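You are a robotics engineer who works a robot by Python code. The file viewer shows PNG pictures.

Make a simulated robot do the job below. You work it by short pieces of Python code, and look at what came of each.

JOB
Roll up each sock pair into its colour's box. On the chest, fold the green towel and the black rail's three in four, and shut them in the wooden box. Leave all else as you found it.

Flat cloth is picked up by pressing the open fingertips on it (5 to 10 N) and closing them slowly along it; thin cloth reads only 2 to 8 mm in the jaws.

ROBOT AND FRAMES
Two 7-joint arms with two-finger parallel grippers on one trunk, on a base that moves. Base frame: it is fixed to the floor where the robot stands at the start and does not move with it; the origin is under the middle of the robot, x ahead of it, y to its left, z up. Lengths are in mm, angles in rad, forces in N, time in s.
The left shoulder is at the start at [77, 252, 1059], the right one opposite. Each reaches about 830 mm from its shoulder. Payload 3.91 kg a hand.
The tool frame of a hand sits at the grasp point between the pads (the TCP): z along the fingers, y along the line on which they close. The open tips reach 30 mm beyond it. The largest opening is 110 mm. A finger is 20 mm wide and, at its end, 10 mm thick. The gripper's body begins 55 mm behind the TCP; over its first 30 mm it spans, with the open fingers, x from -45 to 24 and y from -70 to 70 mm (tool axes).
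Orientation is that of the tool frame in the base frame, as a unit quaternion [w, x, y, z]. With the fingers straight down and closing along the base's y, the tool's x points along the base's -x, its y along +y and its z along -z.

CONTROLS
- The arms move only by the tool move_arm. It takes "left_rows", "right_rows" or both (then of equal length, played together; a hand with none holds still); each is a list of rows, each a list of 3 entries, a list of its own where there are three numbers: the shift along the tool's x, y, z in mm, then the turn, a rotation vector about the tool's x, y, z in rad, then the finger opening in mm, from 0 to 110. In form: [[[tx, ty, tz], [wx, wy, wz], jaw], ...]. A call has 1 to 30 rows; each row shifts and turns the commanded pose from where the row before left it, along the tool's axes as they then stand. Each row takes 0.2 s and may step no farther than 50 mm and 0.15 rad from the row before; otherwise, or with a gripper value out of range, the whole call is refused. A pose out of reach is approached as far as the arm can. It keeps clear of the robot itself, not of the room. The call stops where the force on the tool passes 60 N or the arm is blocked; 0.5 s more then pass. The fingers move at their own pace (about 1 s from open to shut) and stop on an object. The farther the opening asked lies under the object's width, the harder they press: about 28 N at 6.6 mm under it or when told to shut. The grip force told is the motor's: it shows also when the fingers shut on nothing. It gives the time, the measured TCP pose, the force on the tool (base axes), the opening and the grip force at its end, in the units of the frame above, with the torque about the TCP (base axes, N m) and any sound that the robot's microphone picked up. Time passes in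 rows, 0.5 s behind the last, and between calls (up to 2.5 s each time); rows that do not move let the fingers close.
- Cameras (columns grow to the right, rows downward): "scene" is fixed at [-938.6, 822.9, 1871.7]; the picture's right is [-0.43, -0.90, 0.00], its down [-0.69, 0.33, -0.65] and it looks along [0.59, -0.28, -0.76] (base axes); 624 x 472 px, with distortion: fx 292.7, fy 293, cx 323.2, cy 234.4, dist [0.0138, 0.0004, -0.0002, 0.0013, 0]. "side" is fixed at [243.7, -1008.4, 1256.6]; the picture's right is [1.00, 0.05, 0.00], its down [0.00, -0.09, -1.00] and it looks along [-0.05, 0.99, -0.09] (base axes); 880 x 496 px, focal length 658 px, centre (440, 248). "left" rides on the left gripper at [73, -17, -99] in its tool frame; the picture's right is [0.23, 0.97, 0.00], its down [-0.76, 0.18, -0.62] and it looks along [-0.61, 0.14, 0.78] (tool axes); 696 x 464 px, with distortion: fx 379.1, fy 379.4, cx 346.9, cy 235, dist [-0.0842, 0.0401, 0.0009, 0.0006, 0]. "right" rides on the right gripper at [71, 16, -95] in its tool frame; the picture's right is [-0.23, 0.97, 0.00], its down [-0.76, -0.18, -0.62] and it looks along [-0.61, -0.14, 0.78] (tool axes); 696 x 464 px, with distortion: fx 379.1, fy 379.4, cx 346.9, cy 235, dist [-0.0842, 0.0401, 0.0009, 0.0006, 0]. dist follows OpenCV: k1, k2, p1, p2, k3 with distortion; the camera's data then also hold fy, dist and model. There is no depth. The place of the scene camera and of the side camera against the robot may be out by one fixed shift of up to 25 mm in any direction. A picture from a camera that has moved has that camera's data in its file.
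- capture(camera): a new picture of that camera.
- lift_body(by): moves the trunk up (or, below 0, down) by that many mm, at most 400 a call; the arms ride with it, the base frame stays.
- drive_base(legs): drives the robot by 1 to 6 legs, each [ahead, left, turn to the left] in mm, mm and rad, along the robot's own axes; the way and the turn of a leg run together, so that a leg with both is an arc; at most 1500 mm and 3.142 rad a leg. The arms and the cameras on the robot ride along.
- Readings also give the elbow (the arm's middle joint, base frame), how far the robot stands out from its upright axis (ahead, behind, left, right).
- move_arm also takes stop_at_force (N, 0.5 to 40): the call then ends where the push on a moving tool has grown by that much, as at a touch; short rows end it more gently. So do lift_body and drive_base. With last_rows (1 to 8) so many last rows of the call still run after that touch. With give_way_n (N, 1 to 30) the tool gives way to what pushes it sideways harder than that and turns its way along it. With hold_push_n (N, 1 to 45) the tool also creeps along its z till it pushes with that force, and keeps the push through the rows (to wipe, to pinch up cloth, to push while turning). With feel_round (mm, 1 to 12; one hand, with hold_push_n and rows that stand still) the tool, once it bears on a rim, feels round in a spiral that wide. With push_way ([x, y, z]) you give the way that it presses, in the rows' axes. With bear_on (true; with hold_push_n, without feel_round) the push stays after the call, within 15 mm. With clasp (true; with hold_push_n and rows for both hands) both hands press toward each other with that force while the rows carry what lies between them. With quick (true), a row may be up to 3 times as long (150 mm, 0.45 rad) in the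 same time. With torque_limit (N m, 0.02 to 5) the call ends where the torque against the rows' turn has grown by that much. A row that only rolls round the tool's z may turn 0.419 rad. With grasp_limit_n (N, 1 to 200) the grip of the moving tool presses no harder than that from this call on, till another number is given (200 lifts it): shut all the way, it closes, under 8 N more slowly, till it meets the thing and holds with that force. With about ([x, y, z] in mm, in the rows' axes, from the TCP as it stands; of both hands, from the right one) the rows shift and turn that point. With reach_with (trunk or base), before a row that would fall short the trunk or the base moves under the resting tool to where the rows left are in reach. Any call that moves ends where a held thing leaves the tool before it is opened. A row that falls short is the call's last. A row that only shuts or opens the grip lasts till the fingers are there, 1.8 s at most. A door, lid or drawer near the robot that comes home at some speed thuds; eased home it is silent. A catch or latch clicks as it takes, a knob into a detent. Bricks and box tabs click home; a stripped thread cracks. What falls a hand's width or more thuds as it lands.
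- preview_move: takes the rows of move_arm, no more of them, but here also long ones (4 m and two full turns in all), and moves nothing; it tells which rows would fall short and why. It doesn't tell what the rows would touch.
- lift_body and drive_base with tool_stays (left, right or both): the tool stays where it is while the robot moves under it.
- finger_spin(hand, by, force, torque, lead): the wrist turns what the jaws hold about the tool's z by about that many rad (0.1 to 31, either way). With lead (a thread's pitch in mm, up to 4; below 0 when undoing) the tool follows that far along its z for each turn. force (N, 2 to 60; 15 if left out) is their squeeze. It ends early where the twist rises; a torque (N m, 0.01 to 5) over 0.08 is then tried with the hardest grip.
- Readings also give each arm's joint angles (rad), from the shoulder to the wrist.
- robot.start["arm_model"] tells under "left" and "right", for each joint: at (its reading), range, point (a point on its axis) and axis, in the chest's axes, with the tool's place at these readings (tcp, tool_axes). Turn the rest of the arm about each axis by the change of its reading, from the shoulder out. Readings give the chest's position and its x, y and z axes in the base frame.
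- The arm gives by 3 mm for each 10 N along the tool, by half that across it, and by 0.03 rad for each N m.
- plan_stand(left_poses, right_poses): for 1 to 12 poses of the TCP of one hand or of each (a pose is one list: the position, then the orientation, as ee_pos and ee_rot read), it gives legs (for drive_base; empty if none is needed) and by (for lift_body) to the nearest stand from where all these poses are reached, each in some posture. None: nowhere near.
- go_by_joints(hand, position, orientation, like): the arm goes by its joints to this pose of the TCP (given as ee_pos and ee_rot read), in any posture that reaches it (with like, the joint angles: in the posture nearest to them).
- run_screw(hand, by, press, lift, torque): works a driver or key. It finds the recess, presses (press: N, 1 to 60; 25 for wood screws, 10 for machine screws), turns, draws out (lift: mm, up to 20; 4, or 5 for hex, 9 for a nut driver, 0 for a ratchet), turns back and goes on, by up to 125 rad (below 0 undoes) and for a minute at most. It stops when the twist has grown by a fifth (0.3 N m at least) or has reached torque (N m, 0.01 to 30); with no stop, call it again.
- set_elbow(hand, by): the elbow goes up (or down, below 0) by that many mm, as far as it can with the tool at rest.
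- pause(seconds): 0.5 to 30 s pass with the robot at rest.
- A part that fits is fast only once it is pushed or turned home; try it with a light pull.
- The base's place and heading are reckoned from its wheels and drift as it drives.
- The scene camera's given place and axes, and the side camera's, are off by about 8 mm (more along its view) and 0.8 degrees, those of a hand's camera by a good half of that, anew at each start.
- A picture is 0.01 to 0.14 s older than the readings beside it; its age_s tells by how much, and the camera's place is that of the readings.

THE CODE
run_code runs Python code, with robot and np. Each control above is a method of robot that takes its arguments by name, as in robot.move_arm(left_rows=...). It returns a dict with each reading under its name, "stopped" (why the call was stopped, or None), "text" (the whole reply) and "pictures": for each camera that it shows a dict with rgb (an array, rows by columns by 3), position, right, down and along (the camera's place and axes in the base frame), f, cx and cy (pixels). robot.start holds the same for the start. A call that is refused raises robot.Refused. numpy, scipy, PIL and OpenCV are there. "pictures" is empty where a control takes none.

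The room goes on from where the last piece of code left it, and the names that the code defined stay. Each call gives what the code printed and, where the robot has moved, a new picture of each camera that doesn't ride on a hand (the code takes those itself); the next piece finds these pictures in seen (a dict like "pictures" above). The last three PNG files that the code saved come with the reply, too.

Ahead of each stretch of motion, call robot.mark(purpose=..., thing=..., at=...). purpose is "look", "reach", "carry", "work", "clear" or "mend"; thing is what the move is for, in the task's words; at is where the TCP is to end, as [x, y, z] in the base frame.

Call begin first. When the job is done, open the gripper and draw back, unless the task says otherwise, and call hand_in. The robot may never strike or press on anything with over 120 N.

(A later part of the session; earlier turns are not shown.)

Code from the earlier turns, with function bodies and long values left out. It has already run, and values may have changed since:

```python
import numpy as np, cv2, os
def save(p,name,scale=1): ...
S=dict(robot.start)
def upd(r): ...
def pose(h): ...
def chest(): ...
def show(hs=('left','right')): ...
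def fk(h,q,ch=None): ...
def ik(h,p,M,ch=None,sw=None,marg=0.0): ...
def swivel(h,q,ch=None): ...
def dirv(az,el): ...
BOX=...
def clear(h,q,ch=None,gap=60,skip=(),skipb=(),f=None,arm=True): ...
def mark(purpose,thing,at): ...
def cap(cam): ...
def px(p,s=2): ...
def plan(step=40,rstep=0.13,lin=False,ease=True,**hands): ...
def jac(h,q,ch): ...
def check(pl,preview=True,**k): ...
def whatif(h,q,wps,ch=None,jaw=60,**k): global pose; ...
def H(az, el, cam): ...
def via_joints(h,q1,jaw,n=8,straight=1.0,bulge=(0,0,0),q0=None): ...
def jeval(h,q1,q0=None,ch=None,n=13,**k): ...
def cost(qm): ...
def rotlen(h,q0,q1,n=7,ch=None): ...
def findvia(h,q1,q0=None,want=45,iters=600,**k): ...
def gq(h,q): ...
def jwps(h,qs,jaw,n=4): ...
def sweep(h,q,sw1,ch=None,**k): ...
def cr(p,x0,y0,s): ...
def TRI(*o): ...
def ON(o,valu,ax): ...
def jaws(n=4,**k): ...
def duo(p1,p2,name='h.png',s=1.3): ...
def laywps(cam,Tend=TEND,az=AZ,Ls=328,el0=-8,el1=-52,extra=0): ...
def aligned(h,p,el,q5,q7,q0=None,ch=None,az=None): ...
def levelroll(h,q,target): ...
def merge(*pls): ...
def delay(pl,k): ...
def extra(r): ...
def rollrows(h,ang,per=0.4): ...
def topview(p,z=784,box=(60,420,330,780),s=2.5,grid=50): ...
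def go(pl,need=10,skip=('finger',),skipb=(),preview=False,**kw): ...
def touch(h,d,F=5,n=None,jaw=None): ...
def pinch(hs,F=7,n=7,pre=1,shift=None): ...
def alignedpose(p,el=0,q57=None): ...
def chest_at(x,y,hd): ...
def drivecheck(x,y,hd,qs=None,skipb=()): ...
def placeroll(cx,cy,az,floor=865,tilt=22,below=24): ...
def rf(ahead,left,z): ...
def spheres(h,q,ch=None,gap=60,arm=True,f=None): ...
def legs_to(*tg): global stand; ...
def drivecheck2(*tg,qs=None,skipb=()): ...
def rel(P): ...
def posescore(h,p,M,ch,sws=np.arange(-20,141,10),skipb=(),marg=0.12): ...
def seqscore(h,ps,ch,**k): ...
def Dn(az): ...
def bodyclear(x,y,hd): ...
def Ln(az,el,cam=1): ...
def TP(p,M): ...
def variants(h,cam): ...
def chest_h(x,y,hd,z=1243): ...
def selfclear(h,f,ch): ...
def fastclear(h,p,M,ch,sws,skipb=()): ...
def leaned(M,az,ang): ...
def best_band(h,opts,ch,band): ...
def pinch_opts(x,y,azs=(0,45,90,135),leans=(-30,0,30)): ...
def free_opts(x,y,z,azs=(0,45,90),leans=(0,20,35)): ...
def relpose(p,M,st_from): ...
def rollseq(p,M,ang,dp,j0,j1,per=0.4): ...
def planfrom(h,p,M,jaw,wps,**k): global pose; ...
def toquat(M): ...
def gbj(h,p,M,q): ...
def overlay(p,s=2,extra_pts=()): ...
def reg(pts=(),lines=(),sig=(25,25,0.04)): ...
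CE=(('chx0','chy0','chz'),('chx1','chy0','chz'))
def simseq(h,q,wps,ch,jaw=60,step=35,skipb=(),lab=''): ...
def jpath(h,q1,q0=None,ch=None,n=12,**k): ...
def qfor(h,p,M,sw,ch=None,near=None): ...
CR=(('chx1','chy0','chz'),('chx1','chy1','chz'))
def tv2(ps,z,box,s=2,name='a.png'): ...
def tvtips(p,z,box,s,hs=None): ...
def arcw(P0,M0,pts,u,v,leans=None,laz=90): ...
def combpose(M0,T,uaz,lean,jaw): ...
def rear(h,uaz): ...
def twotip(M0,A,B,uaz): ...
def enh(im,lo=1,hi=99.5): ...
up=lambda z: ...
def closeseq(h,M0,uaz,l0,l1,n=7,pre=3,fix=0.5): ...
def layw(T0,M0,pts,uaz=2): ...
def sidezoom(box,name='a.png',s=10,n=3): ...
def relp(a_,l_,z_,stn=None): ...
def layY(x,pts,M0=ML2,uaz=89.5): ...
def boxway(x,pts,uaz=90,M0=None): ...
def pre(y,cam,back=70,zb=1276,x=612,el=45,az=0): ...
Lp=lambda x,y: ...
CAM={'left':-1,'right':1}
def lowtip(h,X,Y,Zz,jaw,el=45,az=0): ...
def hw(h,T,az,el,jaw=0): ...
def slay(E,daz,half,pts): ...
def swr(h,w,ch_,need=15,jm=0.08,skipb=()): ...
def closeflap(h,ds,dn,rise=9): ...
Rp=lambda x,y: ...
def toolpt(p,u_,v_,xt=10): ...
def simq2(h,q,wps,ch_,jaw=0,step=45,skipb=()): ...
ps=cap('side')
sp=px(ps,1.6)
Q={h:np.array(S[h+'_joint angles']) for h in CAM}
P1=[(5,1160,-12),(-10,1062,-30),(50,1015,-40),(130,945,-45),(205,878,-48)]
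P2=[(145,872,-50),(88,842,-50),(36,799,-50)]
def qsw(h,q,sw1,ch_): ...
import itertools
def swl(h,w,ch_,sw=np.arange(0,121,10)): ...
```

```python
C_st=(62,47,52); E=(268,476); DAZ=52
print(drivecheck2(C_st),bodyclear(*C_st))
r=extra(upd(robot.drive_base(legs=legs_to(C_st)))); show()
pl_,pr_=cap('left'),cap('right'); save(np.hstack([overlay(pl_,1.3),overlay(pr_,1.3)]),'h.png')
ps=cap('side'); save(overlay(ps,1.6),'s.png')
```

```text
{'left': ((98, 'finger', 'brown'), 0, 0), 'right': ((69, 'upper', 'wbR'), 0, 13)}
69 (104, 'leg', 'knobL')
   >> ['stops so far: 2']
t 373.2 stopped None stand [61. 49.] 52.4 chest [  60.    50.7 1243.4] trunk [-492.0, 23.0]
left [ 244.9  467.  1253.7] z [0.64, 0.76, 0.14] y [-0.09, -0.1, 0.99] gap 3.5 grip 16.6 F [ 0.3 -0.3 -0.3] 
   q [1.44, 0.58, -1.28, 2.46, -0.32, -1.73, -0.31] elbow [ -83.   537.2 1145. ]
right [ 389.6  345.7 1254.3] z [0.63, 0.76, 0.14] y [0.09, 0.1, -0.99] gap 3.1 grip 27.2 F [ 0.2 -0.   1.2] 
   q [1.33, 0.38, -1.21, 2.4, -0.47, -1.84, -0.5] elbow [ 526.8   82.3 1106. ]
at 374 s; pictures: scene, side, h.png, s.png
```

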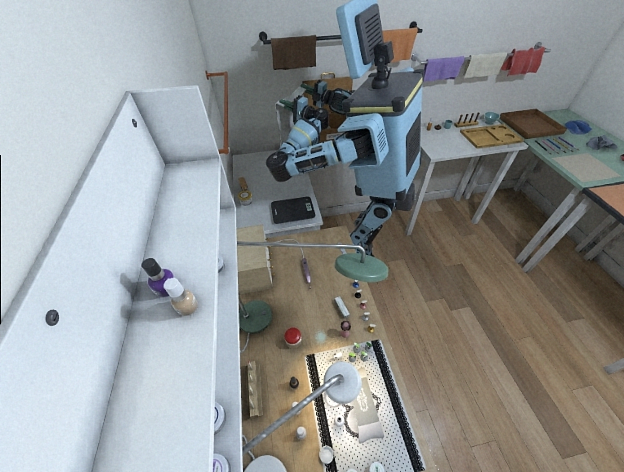

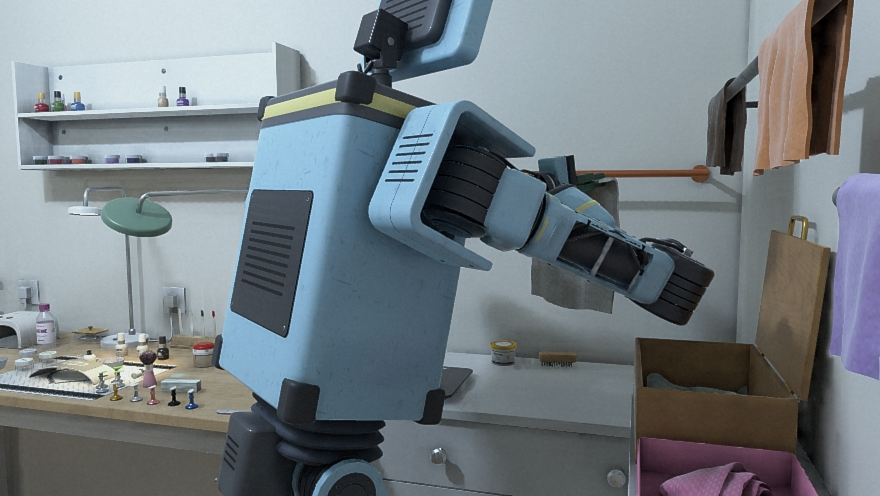

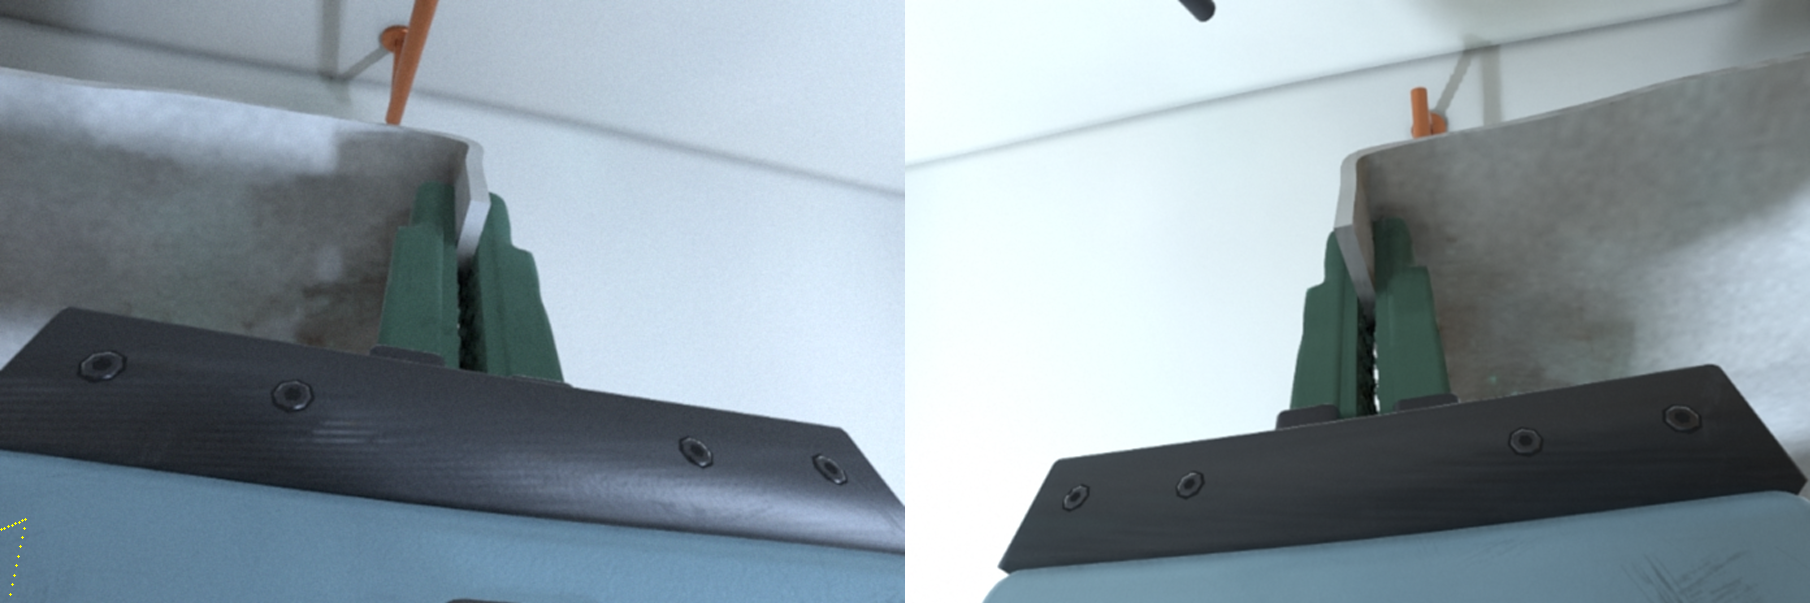

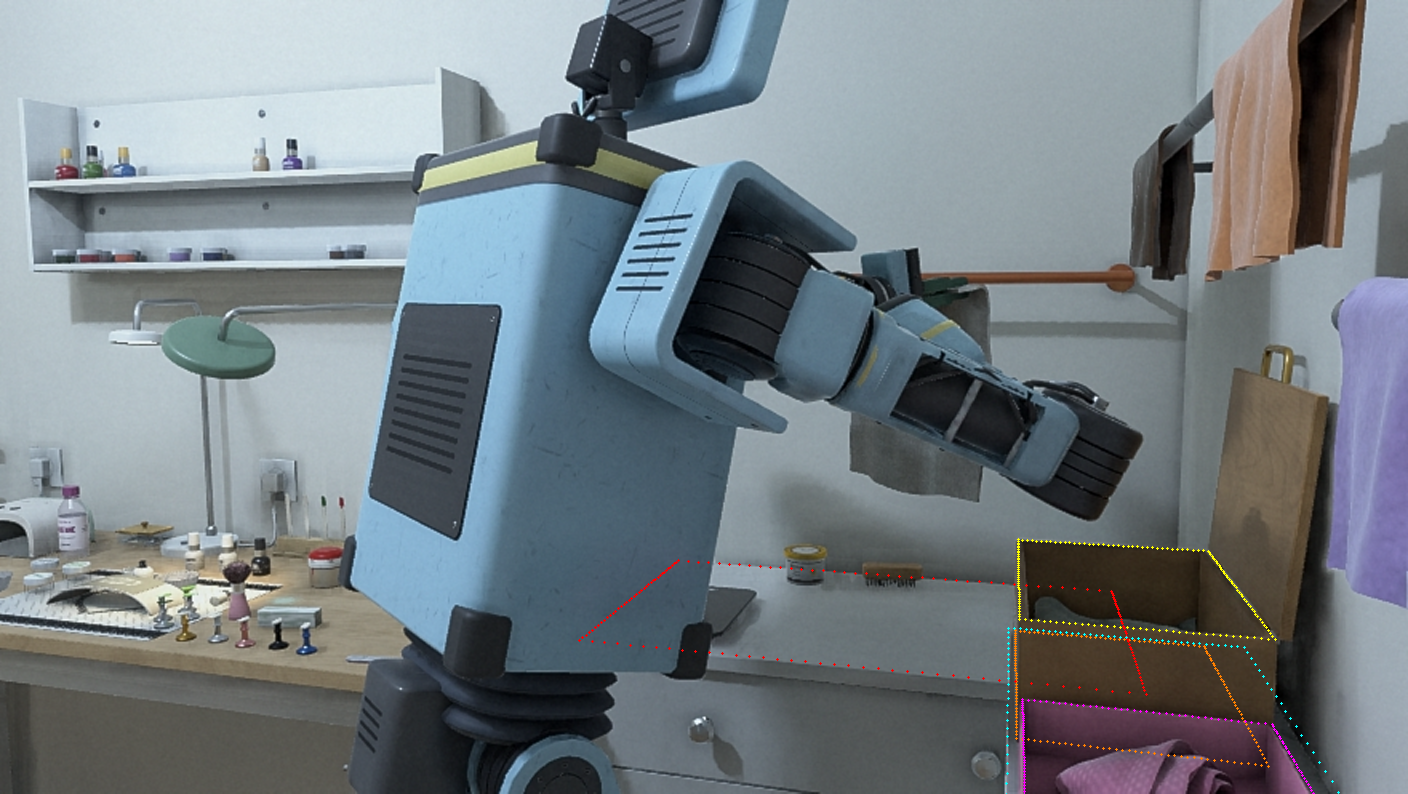

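```python
HALF=95
W=slay(E,DAZ,HALF,[(25,1130,-28)])
mark('carry','white towel',W['left'][0][0])
r=go(plan(step=35,**W)); show(['right'])
q=sweep('right',np.array(S['right_joint angles']),97,gap=0)
W1=slay(E,DAZ,HALF,[(0,1052,-45),(55,1008,-50),(130,942,-50),(195,882,-48)]); W2=slay(E,DAZ,HALF,[(140,872,-52),(88,842,-54),(36,799,-52)])
q=simseq('right',q,W1['right'],chest(),0,lab='s1'); q=simseq('right',q,W2['right'],chest(),0,lab='s2')
q=simseq('left',S['left_joint angles'],W1['left'],chest(),0,lab='s1'); q=simseq('left',q,W2['left'],chest(),0,lab='s2')
pl_,pr_=cap('left'),cap('right'); save(np.hstack([overlay(pl_,1.3),overlay(pr_,1.3)]),'h.png')
```

```text
left 6 rows, clear ((155, 'upper', 'orail'), 0) short [] sw 71
right 6 rows, clear ((35, 'upper', 'wbF'), 4) short [] sw 49
   >> ["left joints allow a turn about the tool's z of: [3.665, -3.665]", "right joints allow a turn about the tool's z of: [1.571, -3.84]", 'stops so far: 2']
t 375.6 stopped None stand [61. 49.] 52.4 chest [  59.8   50.6 1243.6] trunk [-492.0, 23.0]
right [ 341.6  416.8 1144.1] z [0.55, 0.69, -0.47] y [-0.28, -0.37, -0.88] gap 3.1 grip 27.9 F [ 0.4 -0.1  1. ] 
   q [1.19, 0.09, -1.07, 2.09, -0.07, -1.97, -0.53] elbow [ 447.3  135.4 1062.1]
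  sweep 48 -> 97 ((34, 'upper', 'wbF'), 48) [1.89, 0.23, -1.67, 2.09, 0.57, -1.77, 0.24] dz 205
    s1 right 11 clear ((73, 'upper', 'brown'), 0) self 46 short [] jm 0.23 minq4 1.05 sw [96, 91, 92] [1.5, 0.1, -1.8, 1.0, 0.7, -1.0, -0.2]
    s2 right 7 clear ((48, 'body', 'chest'), 6) self 50 short [] jm 0.48 minq4 1.14 sw [92, 90, 88] [1.4, 0.2, -1.9, 1.5, 0.4, -1.3, 0.2]
    s1 left 11 clear ((118, 'body', 'jar'), 10) self 97 short [] jm 0.08 minq4 1.37 sw [70, 69, 68] [1.2, 0.5, -1.2, 1.4, 0.5, -1.0, -0.6]
    s2 left 7 clear ((38, 'body', 'scale'), 6) self 101 short [] jm 0.7 minq4 1.45 sw [69, 70, 70] [0.9, 0.7, -1.3, 1.8, 0.2, -1.2, -0.3]
at 376 s; pictures: scene, side, h.png
```

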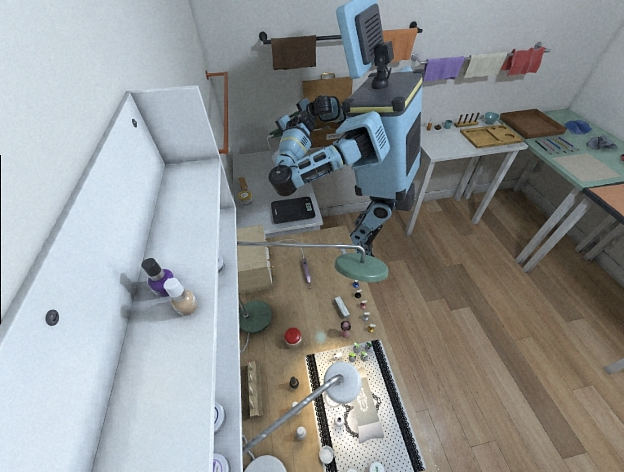

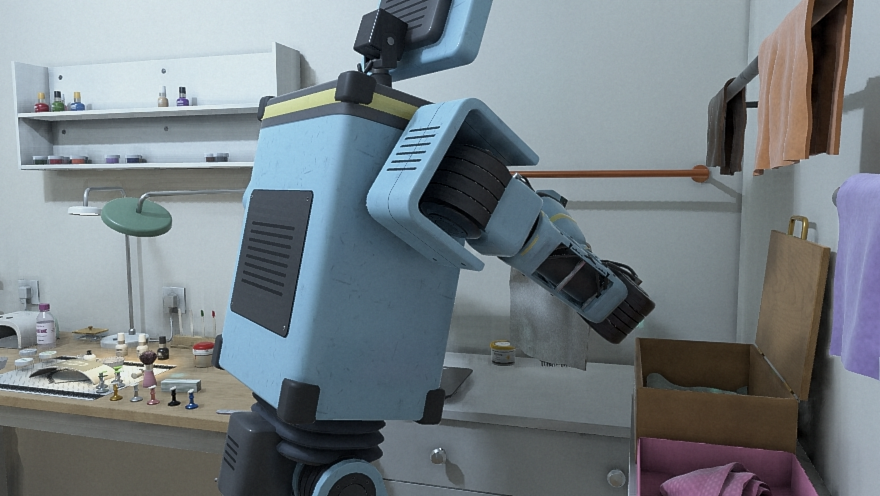

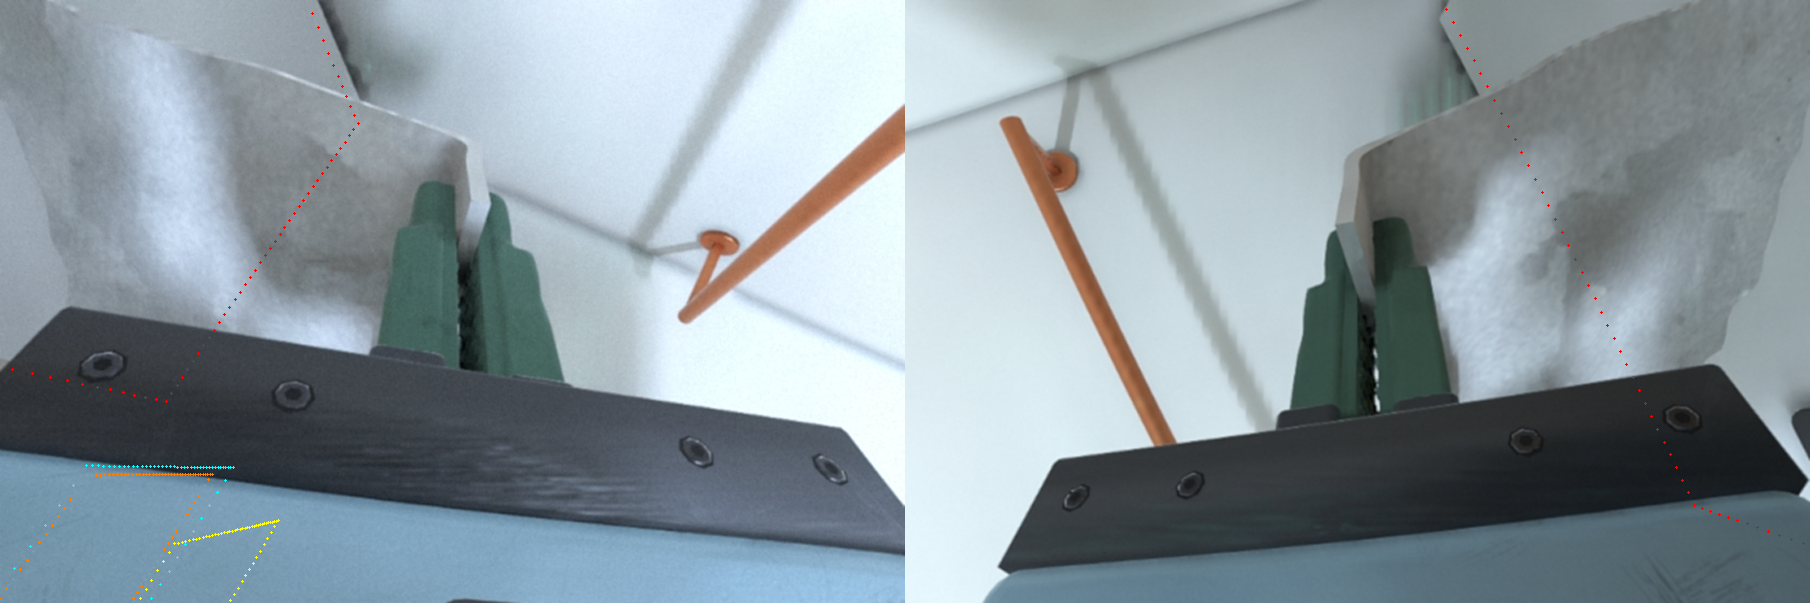

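```python
r=extra(upd(robot.set_elbow(hand='right',by=205))); show(['right']); print(swivel('right',np.array(S['right_joint angles'])))
ps=sidezoom((470,220,660,420),'a.png',5)
pl_,pr_=cap('left'),cap('right')
```

```text
>> ['stops so far: 2']
t 378.3 stopped None stand [61. 49.] 52.4 chest [  60.    50.9 1243.4] trunk [-492.0, 23.0]
right [ 342.   416.7 1143.9] z [0.54, 0.7, -0.47] y [-0.28, -0.37, -0.88] gap 3.1 grip 27.8 F [ 0.4 -0.1  0.9] 
   q [1.87, 0.24, -1.66, 2.09, 0.56, -1.77, 0.22] elbow [ 512.4  143.7 1263. ]
95.96623094795721
at 379 s; pictures: scene, side, a.png
```

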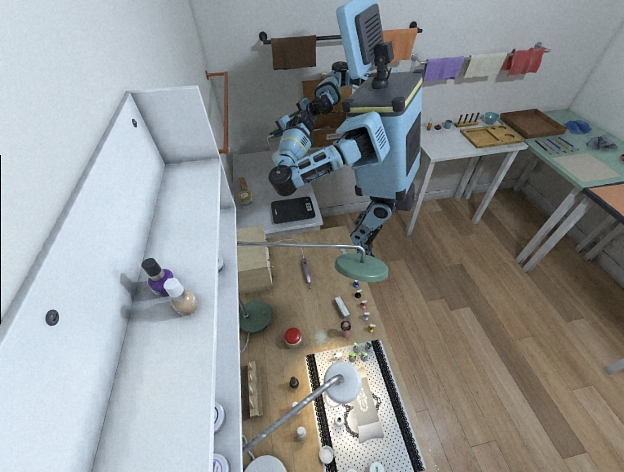

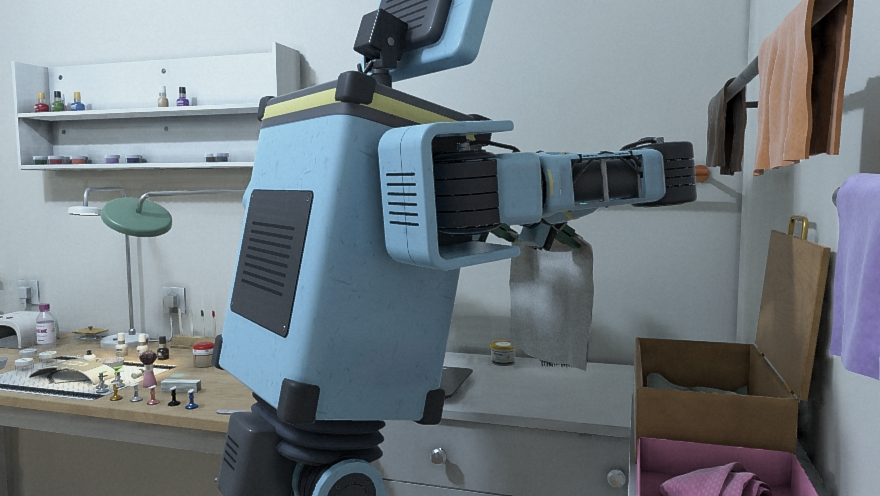

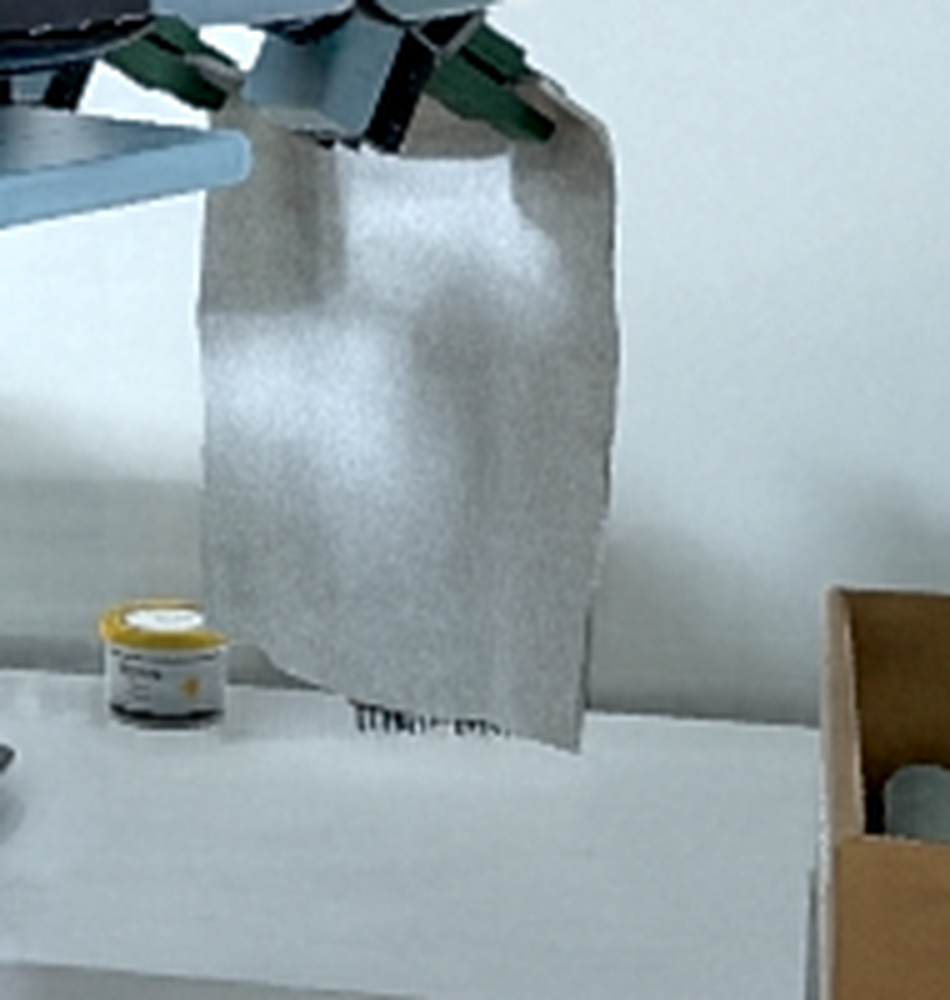

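```python
sz=lambda p,box,s:(lambda x,y:(p,box[0]+(x+.5)/s-.5,box[1]+(y+.5)/s-.5))
sp=sz(ps,(470,220),5)
print(ON(sp(580,752),422,1),ON(sp(207,625),575,1),ON(sp(400,715),497,1),'tipR',ON(sp(552,120),437,1),pose('right')[0]+30*pose('right')[1][:,2])
print(TRI([sp(207,625),px(pr_,1.3)(1705-905,360)]) if False else '')
save(np.hstack([enh(pl_['rgb']),enh(pr_['rgb'])]),'h.png',1.3)
```

```text
[392.8 422.  870.6] [211.8 575.  874.8] [311. 497. 860.] tipR [ 376.1  437.  1127.7] [ 358.4  437.7 1129.9]
at 379 s; pictures: h.png
```

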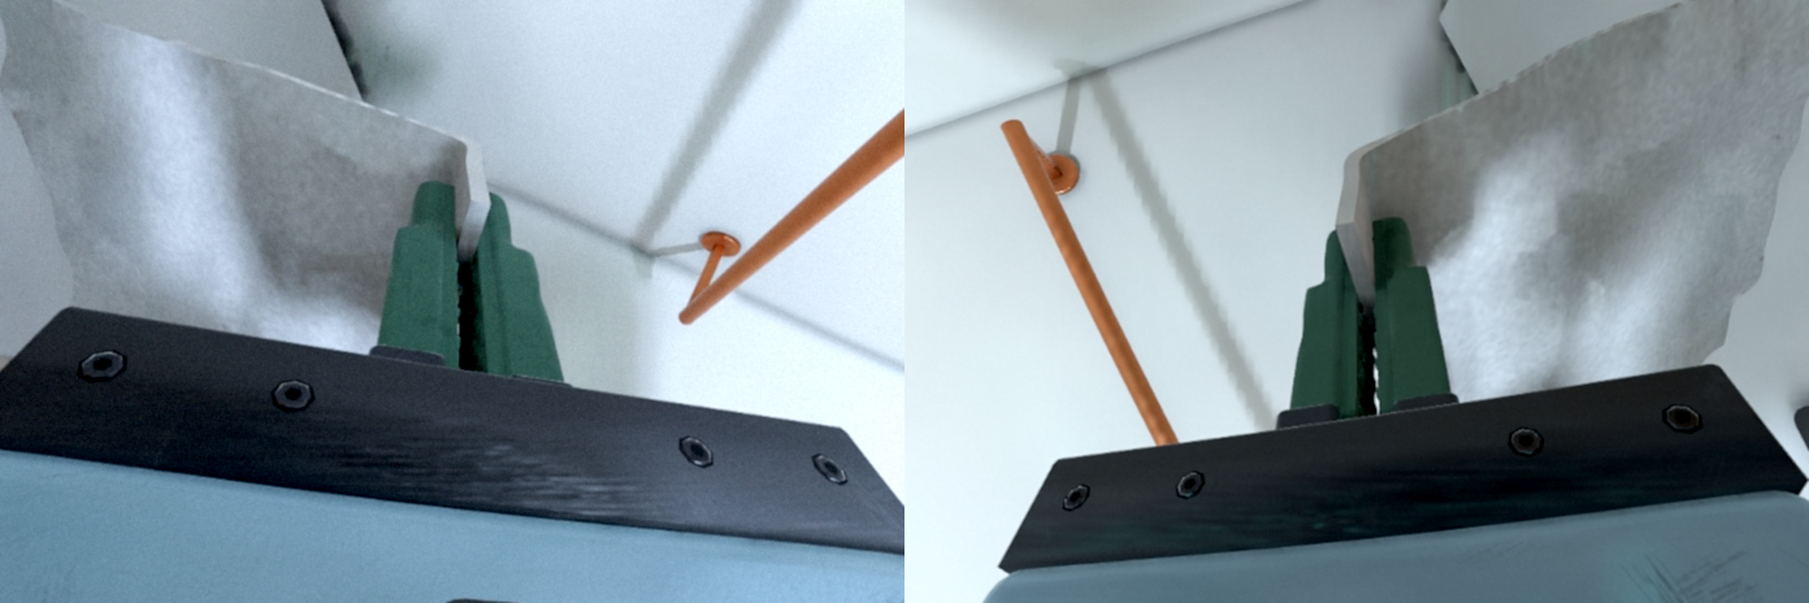

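```python
W1=slay(E,DAZ,HALF,[(-8,1058,-42),(32,1032,-46),(100,975,-50),(160,915,-50),(203,870,-48)])
mark('work','white towel',W1['left'][-1][0])
r=go(plan(step=24,**W1)); show()
pl_,pr_=cap('left'),cap('right'); save(np.hstack([overlay(pl_,1.3),overlay(pr_,1.3)]),'h.png')
ps=sidezoom((470,260,660,440),'a.png',5)
```

```text
left 16 rows, clear ((108, 'body', 'jar'), 15) short [] sw 68
right 16 rows, clear ((67, 'fore', 'wbF'), 15) short [] sw 91
   >> ["left joints allow a turn about the tool's z of: [3.316, -4.189]", "right joints allow a turn about the tool's z of: [3.84, -3.142]", 'stops so far: 2']
t 382.2 stopped None stand [61. 49.] 52.4 chest [  59.6   50.4 1243.8] trunk [-492.0, 23.0]
left [305.4 678.9 891.7] z [0.41, 0.53, -0.74] y [0.46, 0.58, 0.67] gap 3.5 grip 16.7 F [ 1.  -0.9 -0.2] 
   q [1.19, 0.47, -1.2, 1.3, 0.47, -0.99, -0.63] elbow [ -69.5  502.5 1073. ]
right [454.5 561.6 892.4] z [0.41, 0.53, -0.74] y [-0.46, -0.58, -0.67] gap 3.1 grip 27.9 F [-0.8  0.4  0.5] 
   q [1.48, 0.02, -1.74, 0.96, 0.65, -0.96, -0.21] elbow [ 445.2  177.3 1133. ]
at 382 s; pictures: scene, side, h.png, a.png
```

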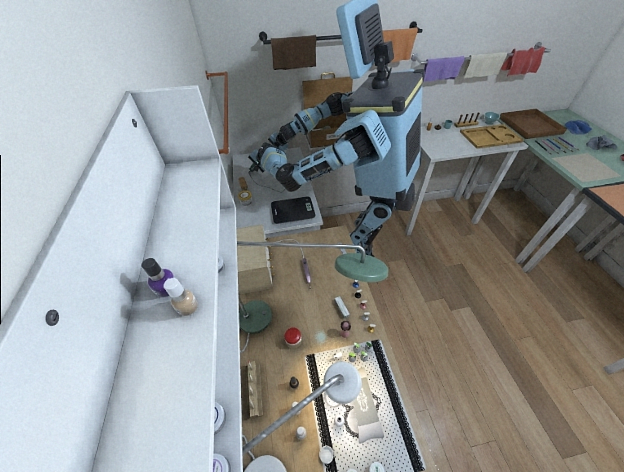

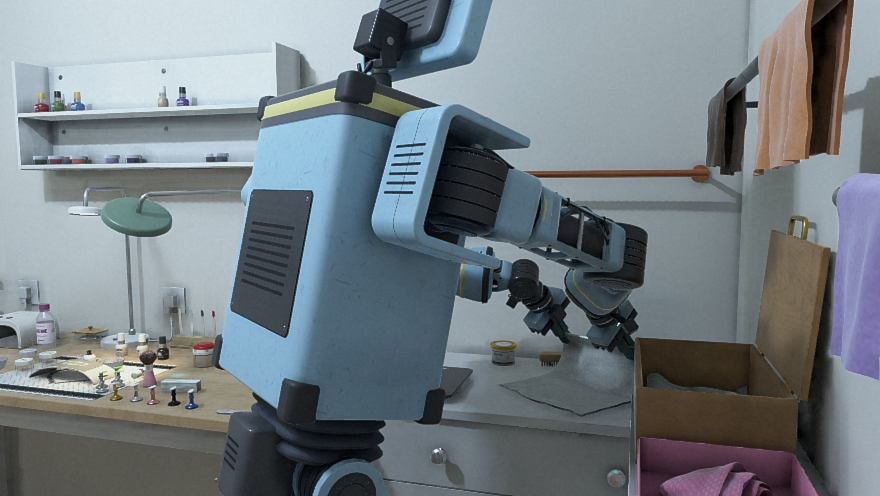

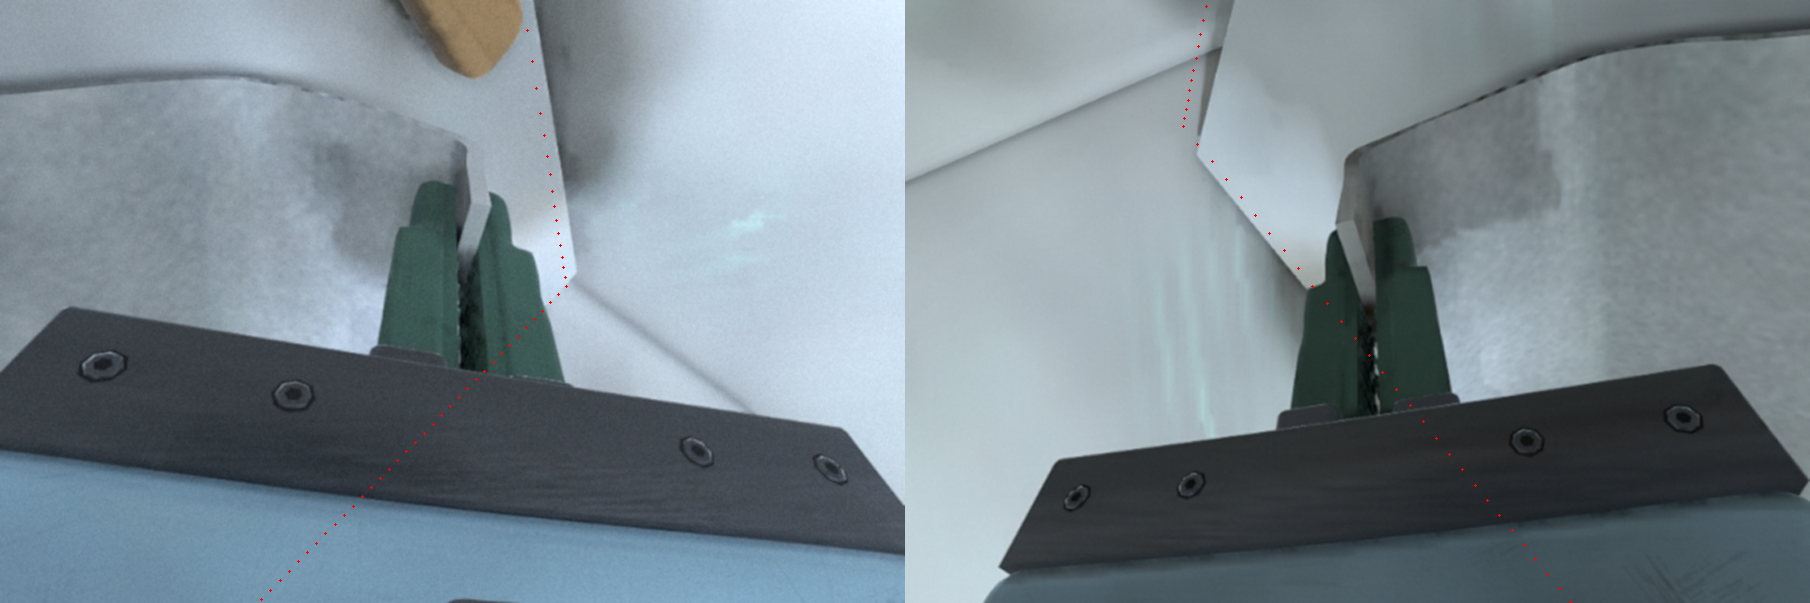

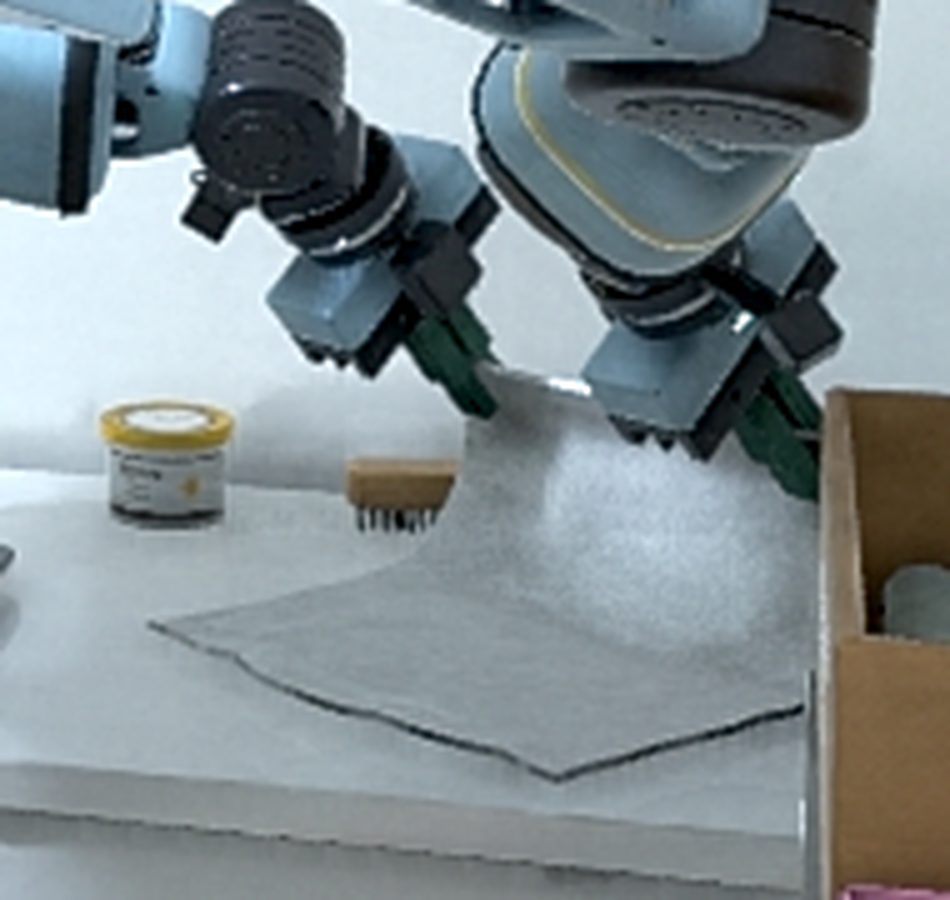

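```python
l_,r_=px(pl_,1.3),px(pr_,1.3)
CB=(('chx0','chy1','chz'),('chx1','chy1','chz'))
print(CR,CE)
reg(pts=[(('chx1','chy1','chz'),l_(577,272)),(('chx1','chy1','chz'),r_(1198-905,153))],lines=[(*CB,l_(535,5)),(*CB,r_(1305-905,288)),(*CR,r_(1232-905,3))])
sp=sz(ps,(470,260),5)
cR_,cL_=ON(sp(556,775),783,2),ON(sp(150,626),783,2); print(cR_,cL_,np.linalg.norm(cR_-cL_))
d_,n_=dirv(DAZ,0),dirv(DAZ+90,0); E3=np.array([*E,0.])
an=lambda P:np.round([(np.array(P)-E3)@d_,(np.array(P)-E3)@n_,P[2]],1)
print(an(cR_),an(cL_),[an(ON(sp(*q_),783,2)) for q_ in((235,660),(300,695),(380,717),(470,750),(800,710),(400,570))])
for h in CAM: p,M=pose(h); print(h,an(p+30*M[:,2]),np.degrees(np.arctan2(M[1,2],M[0,2])))
```

```text
(('chx1', 'chy0', 'chz'), ('chx1', 'chy1', 'chz')) (('chx0', 'chy0', 'chz'), ('chx1', 'chy0', 'chz'))
res px [-3.1 -3.8 -1.  -0.1  0.4 -1.6 -0.2] stand [61. 49.] 52.4 -> [69. 46.] 51.5
[386.1 402.7 783. ] [189.5 553.5 783. ] 247.78739061609068
[  14.9 -138.2  783. ] [ 12.8 109.6 783. ] [array([ 10.5,  48.8, 783. ]), array([  0.5,  -4. , 783. ]), array([  8. , -45.3, 783. ]), array([  8.7, -96.8, 783. ]), array([ 159.3, -145.4,  783. ]), array([171.2, 105.2, 783. ])]
left [208.5  77.  869.4] 51.4889523872265
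right [ 204.8 -112.9  870.1] 51.13175473908824
at 382 s; pictures: none, as the robot has not moved
```

```python
E2=tuple((E3+n_*-13)[:2])
W2=slay(E2,DAZ-0.5,HALF,[(158,880,-51),(112,868,-54),(72,830,-54)])
r=go(plan(step=20,**W2)); show()
pl_,pr_=cap('left'),cap('right'); duo(pl_,pr_)
ps=sidezoom((470,260,660,440),'a.png',5)
```

```text
left 9 rows, clear ((83, 'body', 'chest'), 8) short [] sw 70
right 9 rows, clear ((53, 'fore', 'wbF'), 8) short [] sw 88
   >> ["left joints allow a turn about the tool's z of: [3.491, -3.84]", "right joints allow a turn about the tool's z of: [3.84, -3.665]", 'stops so far: 2']
t 384.5 stopped None stand [69. 46.] 51.5 chest [  67.6   47.4 1243.7] trunk [-492.0, 23.0]
left [236.8 569.1 854.7] z [0.37, 0.46, -0.81] y [0.5, 0.63, 0.59] gap 3.5 grip 16.9 F [ 0.7 -0.6 -0.2] 
   q [1.0, 0.68, -1.24, 1.78, 0.38, -1.18, -0.42] elbow [-139.   493.3 1049.1]
right [386.3 451.2 854.5] z [0.37, 0.46, -0.81] y [-0.51, -0.63, -0.59] gap 3.1 grip 28.3 F [-0.2  0.4  0.4] 
   q [1.41, 0.17, -1.79, 1.48, 0.54, -1.23, 0.06] elbow [ 489.9  128.5 1108.9]
at 384 s; pictures: scene, side, h.png, a.png
```

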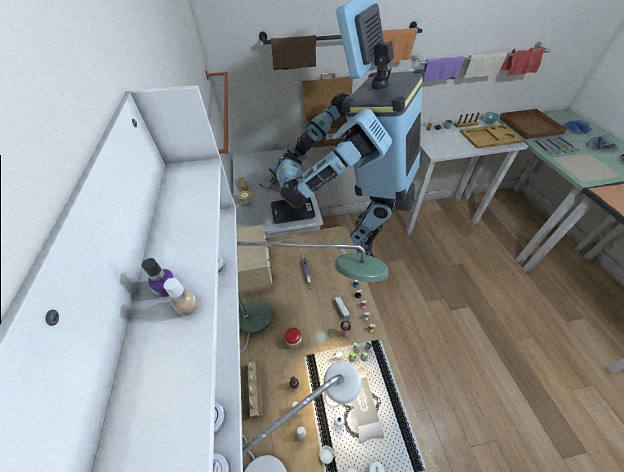

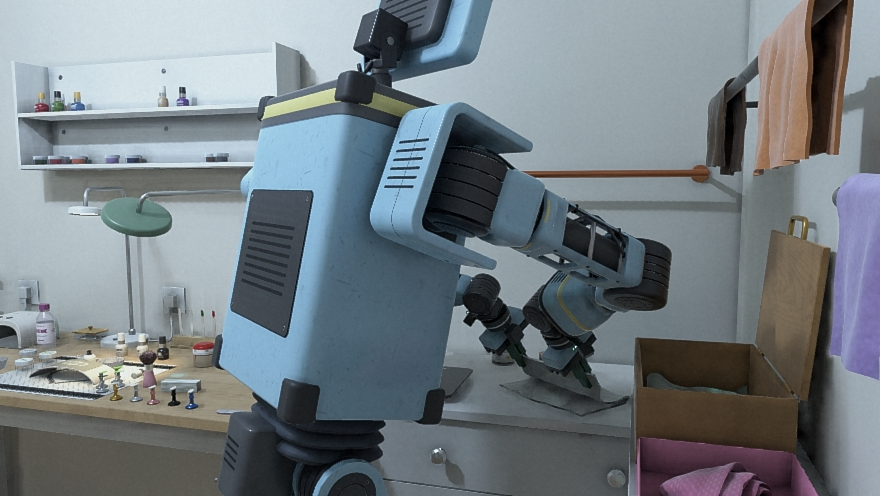

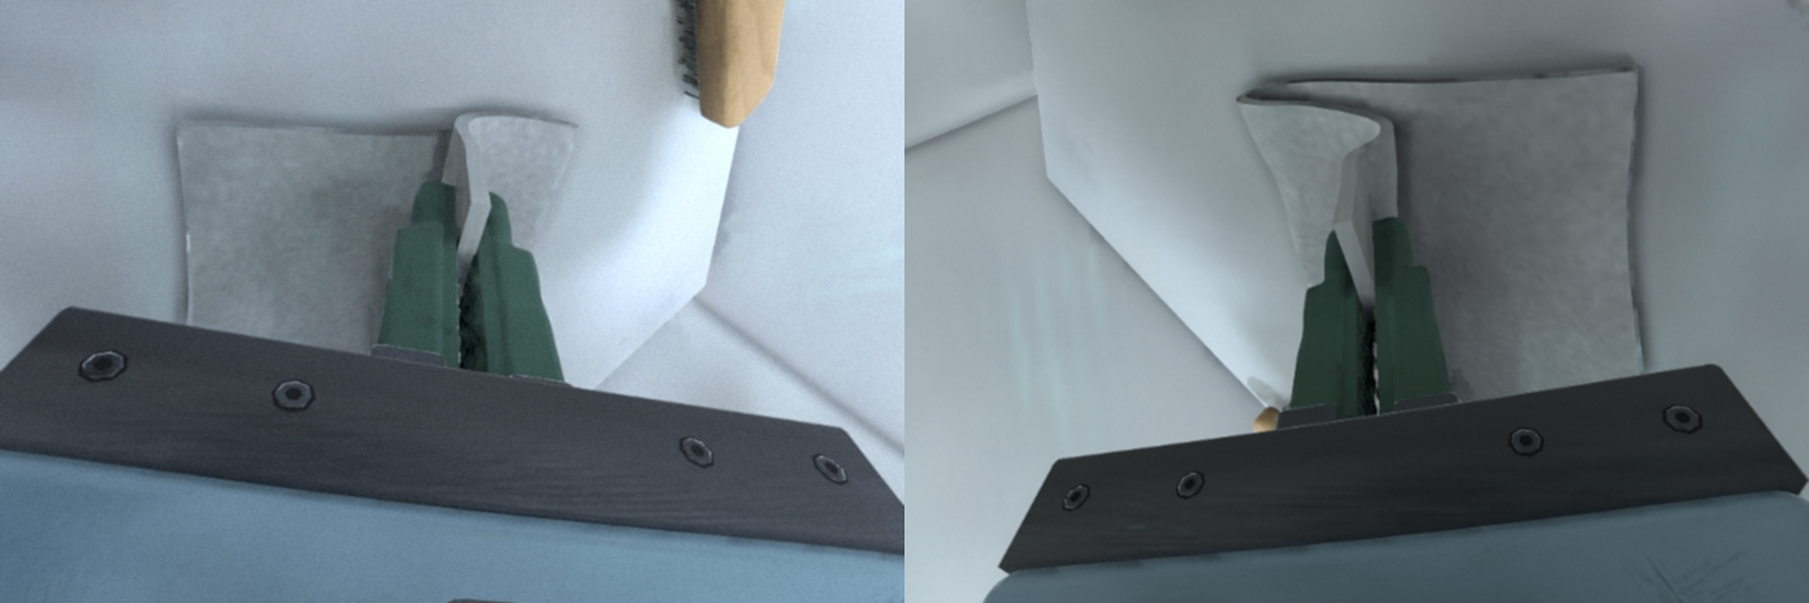

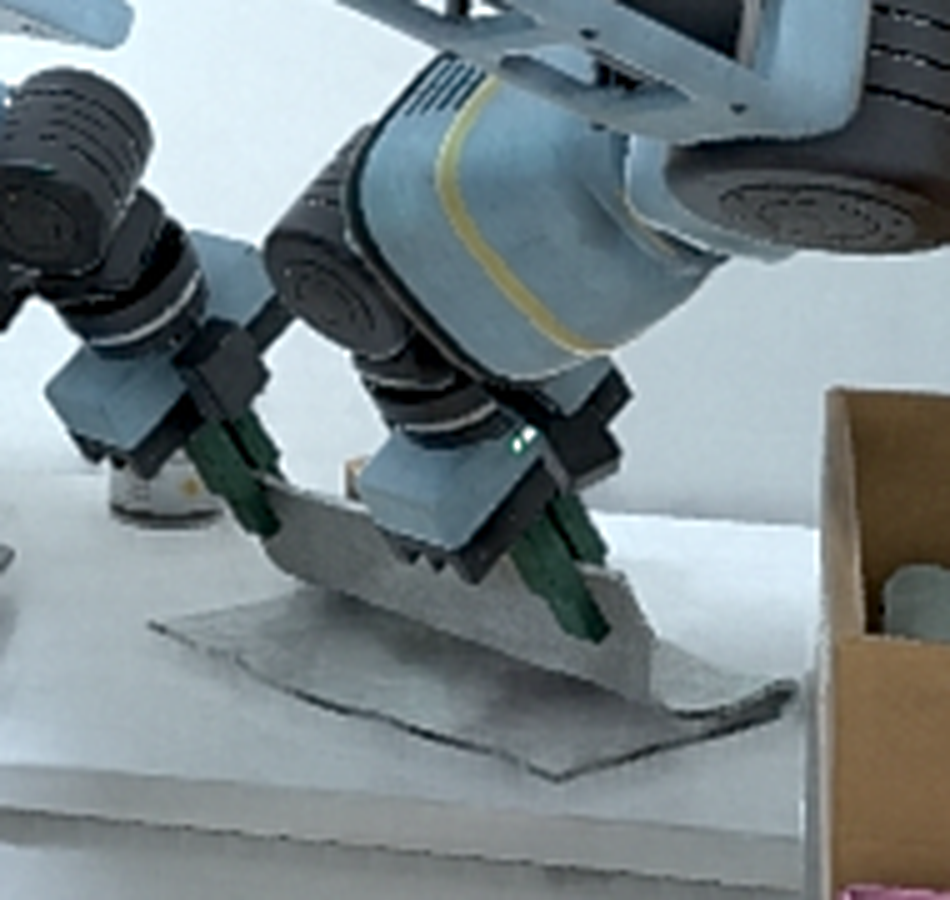

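```python
l_,r_=px(pl_,1.3),px(pr_,1.3)
print('L corner',an(ON(l_(178,125),787,2)),'hem',an(ON(l_(188,315),787,2)),'side',an(ON(l_(430,133),787,2)),'apex',an(ON(l_(578,124),793,2)))
print('R corner',an(ON(r_(1636-905,70),787,2)),'hem',an(ON(r_(1630-905,260),787,2)),an(ON(r_(1640-905,365),787,2)),'side',an(ON(r_(1400-905,82),787,2)),'apex',an(ON(r_(1238-905,99),793,2)))
sp=sz(ps,(470,260),5)
print('top R corner',an(TRI(sp(620,575),r_(1345-905,225))),'top L?',an(TRI(sp(262,478),l_(480,205))))
for h in CAM: p,M=pose(h); print(h,an(p+30*M[:,2]))
```

```text
L corner [  8.1  93.2 787. ] hem [  4.4  29.  787. ] side [ 90.2  87.3 787. ] apex [164.5  91.8 793. ]
R corner [   8.3 -146.6  787. ] hem [  5.4 -88.8 787. ] [ -1.9 -43.4 787. ] side [  79.9 -146.3  787. ] apex [ 159.7 -145.6  793. ]
Traceback (most recent call last):
  File "code198", line 6, in <module>
    print('top R corner',an(TRI(sp(620,575),r_(1345-905,225))),'top L?',an(TRI(sp(262,478),l_(480,205))))
                         ~~^^^^^^^^^^^^^^^^^^^^^^^^^^^^^^^^^^^
  File "code196", line 9, in <lambda>
    an=lambda P:np.round([(np.array(P)-E3)@d_,(np.array(P)-E3)@n_,P[2]],1)
                           ~~~~~~~~^^^
ValueError: setting an array element with a sequence. The requested array has an inhomogeneous shape after 1 dimensions. The detected shape was (2,) + inhomogeneous part.
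at 384 s; pictures: none, as the robot has not moved
```

```python
print(an(ON(l_(462,122),797,2)),an(ON(r_(1385-905,128),797,2)))
E2=tuple((E3+n_*-22)[:2])
def slayj(E_,daz,half,pts):
    W=slay(E_,daz,half,[p_[:3] for p_ in pts]); return {h:[(w[0],w[1],p_[3]) for w,p_ in zip(W[h],pts)] for h in W}
r=go(plan(step=14,**slay(E2,DAZ-0.5,HALF,[(55,812,-53),(43,799,-52)])))
mark('clear','white towel',pose('left')[0]+[-40,-50,70])
r=go(slayj(E2,DAZ-0.5,HALF,[(42,803,-52,12),(39,807,-52,22),(29,811,-52,28),(14,818,-52,30),(-4,830,-52,34),(-16,850,-54,42),(-20,872,-56,50)])); show()
pl_,pr_=cap('left'),cap('right'); duo(pl_,pr_)
ps=sidezoom((470,260,660,440),'a.png',5)
```

```text
[ 94.9  95.3 797. ] [  82.4 -134.5  797. ]
left 5 rows, clear ((48, 'body', 'chest'), 4) short [] sw 70
right 5 rows, clear ((39, 'fore', 'wbF'), 4) short [] sw 87
   >> ["left joints allow a turn about the tool's z of: [3.665, -3.491]", "right joints allow a turn about the tool's z of: [3.84, -3.665]", 'stops so far: 2']
left 7 rows, clear ((52, 'body', 'chest'), 0) short [] sw 69
right 7 rows, clear ((41, 'fore', 'wbF'), 0) short [] sw 85
   >> ["left joints allow a turn about the tool's z of: [3.665, -3.84]", "right joints allow a turn about the tool's z of: [3.84, -3.84]", 'stops so far: 2']
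t 388.5 stopped None stand [69. 46.] 51.5 chest [  67.9   47.8 1243.1] trunk [-492.0, 23.0]
left [188.6 493.7 897.5] z [0.35, 0.43, -0.83] y [0.52, 0.65, 0.56] gap 50.3 grip 0.1 F [ 0.1 -0.1 -0.3] 
   q [0.95, 0.78, -1.23, 2.15, 0.38, -1.44, -0.3] elbow [-175.7  492.2 1055.2]
right [336.4 373.8 896.5] z [0.35, 0.44, -0.83] y [-0.51, -0.65, -0.56] gap 50.3 grip 0.0 F [0.3 0.1 0.1] 
   q [1.44, 0.26, -1.79, 1.88, 0.55, -1.5, 0.2] elbow [ 512.7  111.8 1119.1]
at 389 s; pictures: scene, side, h.png, a.png
```

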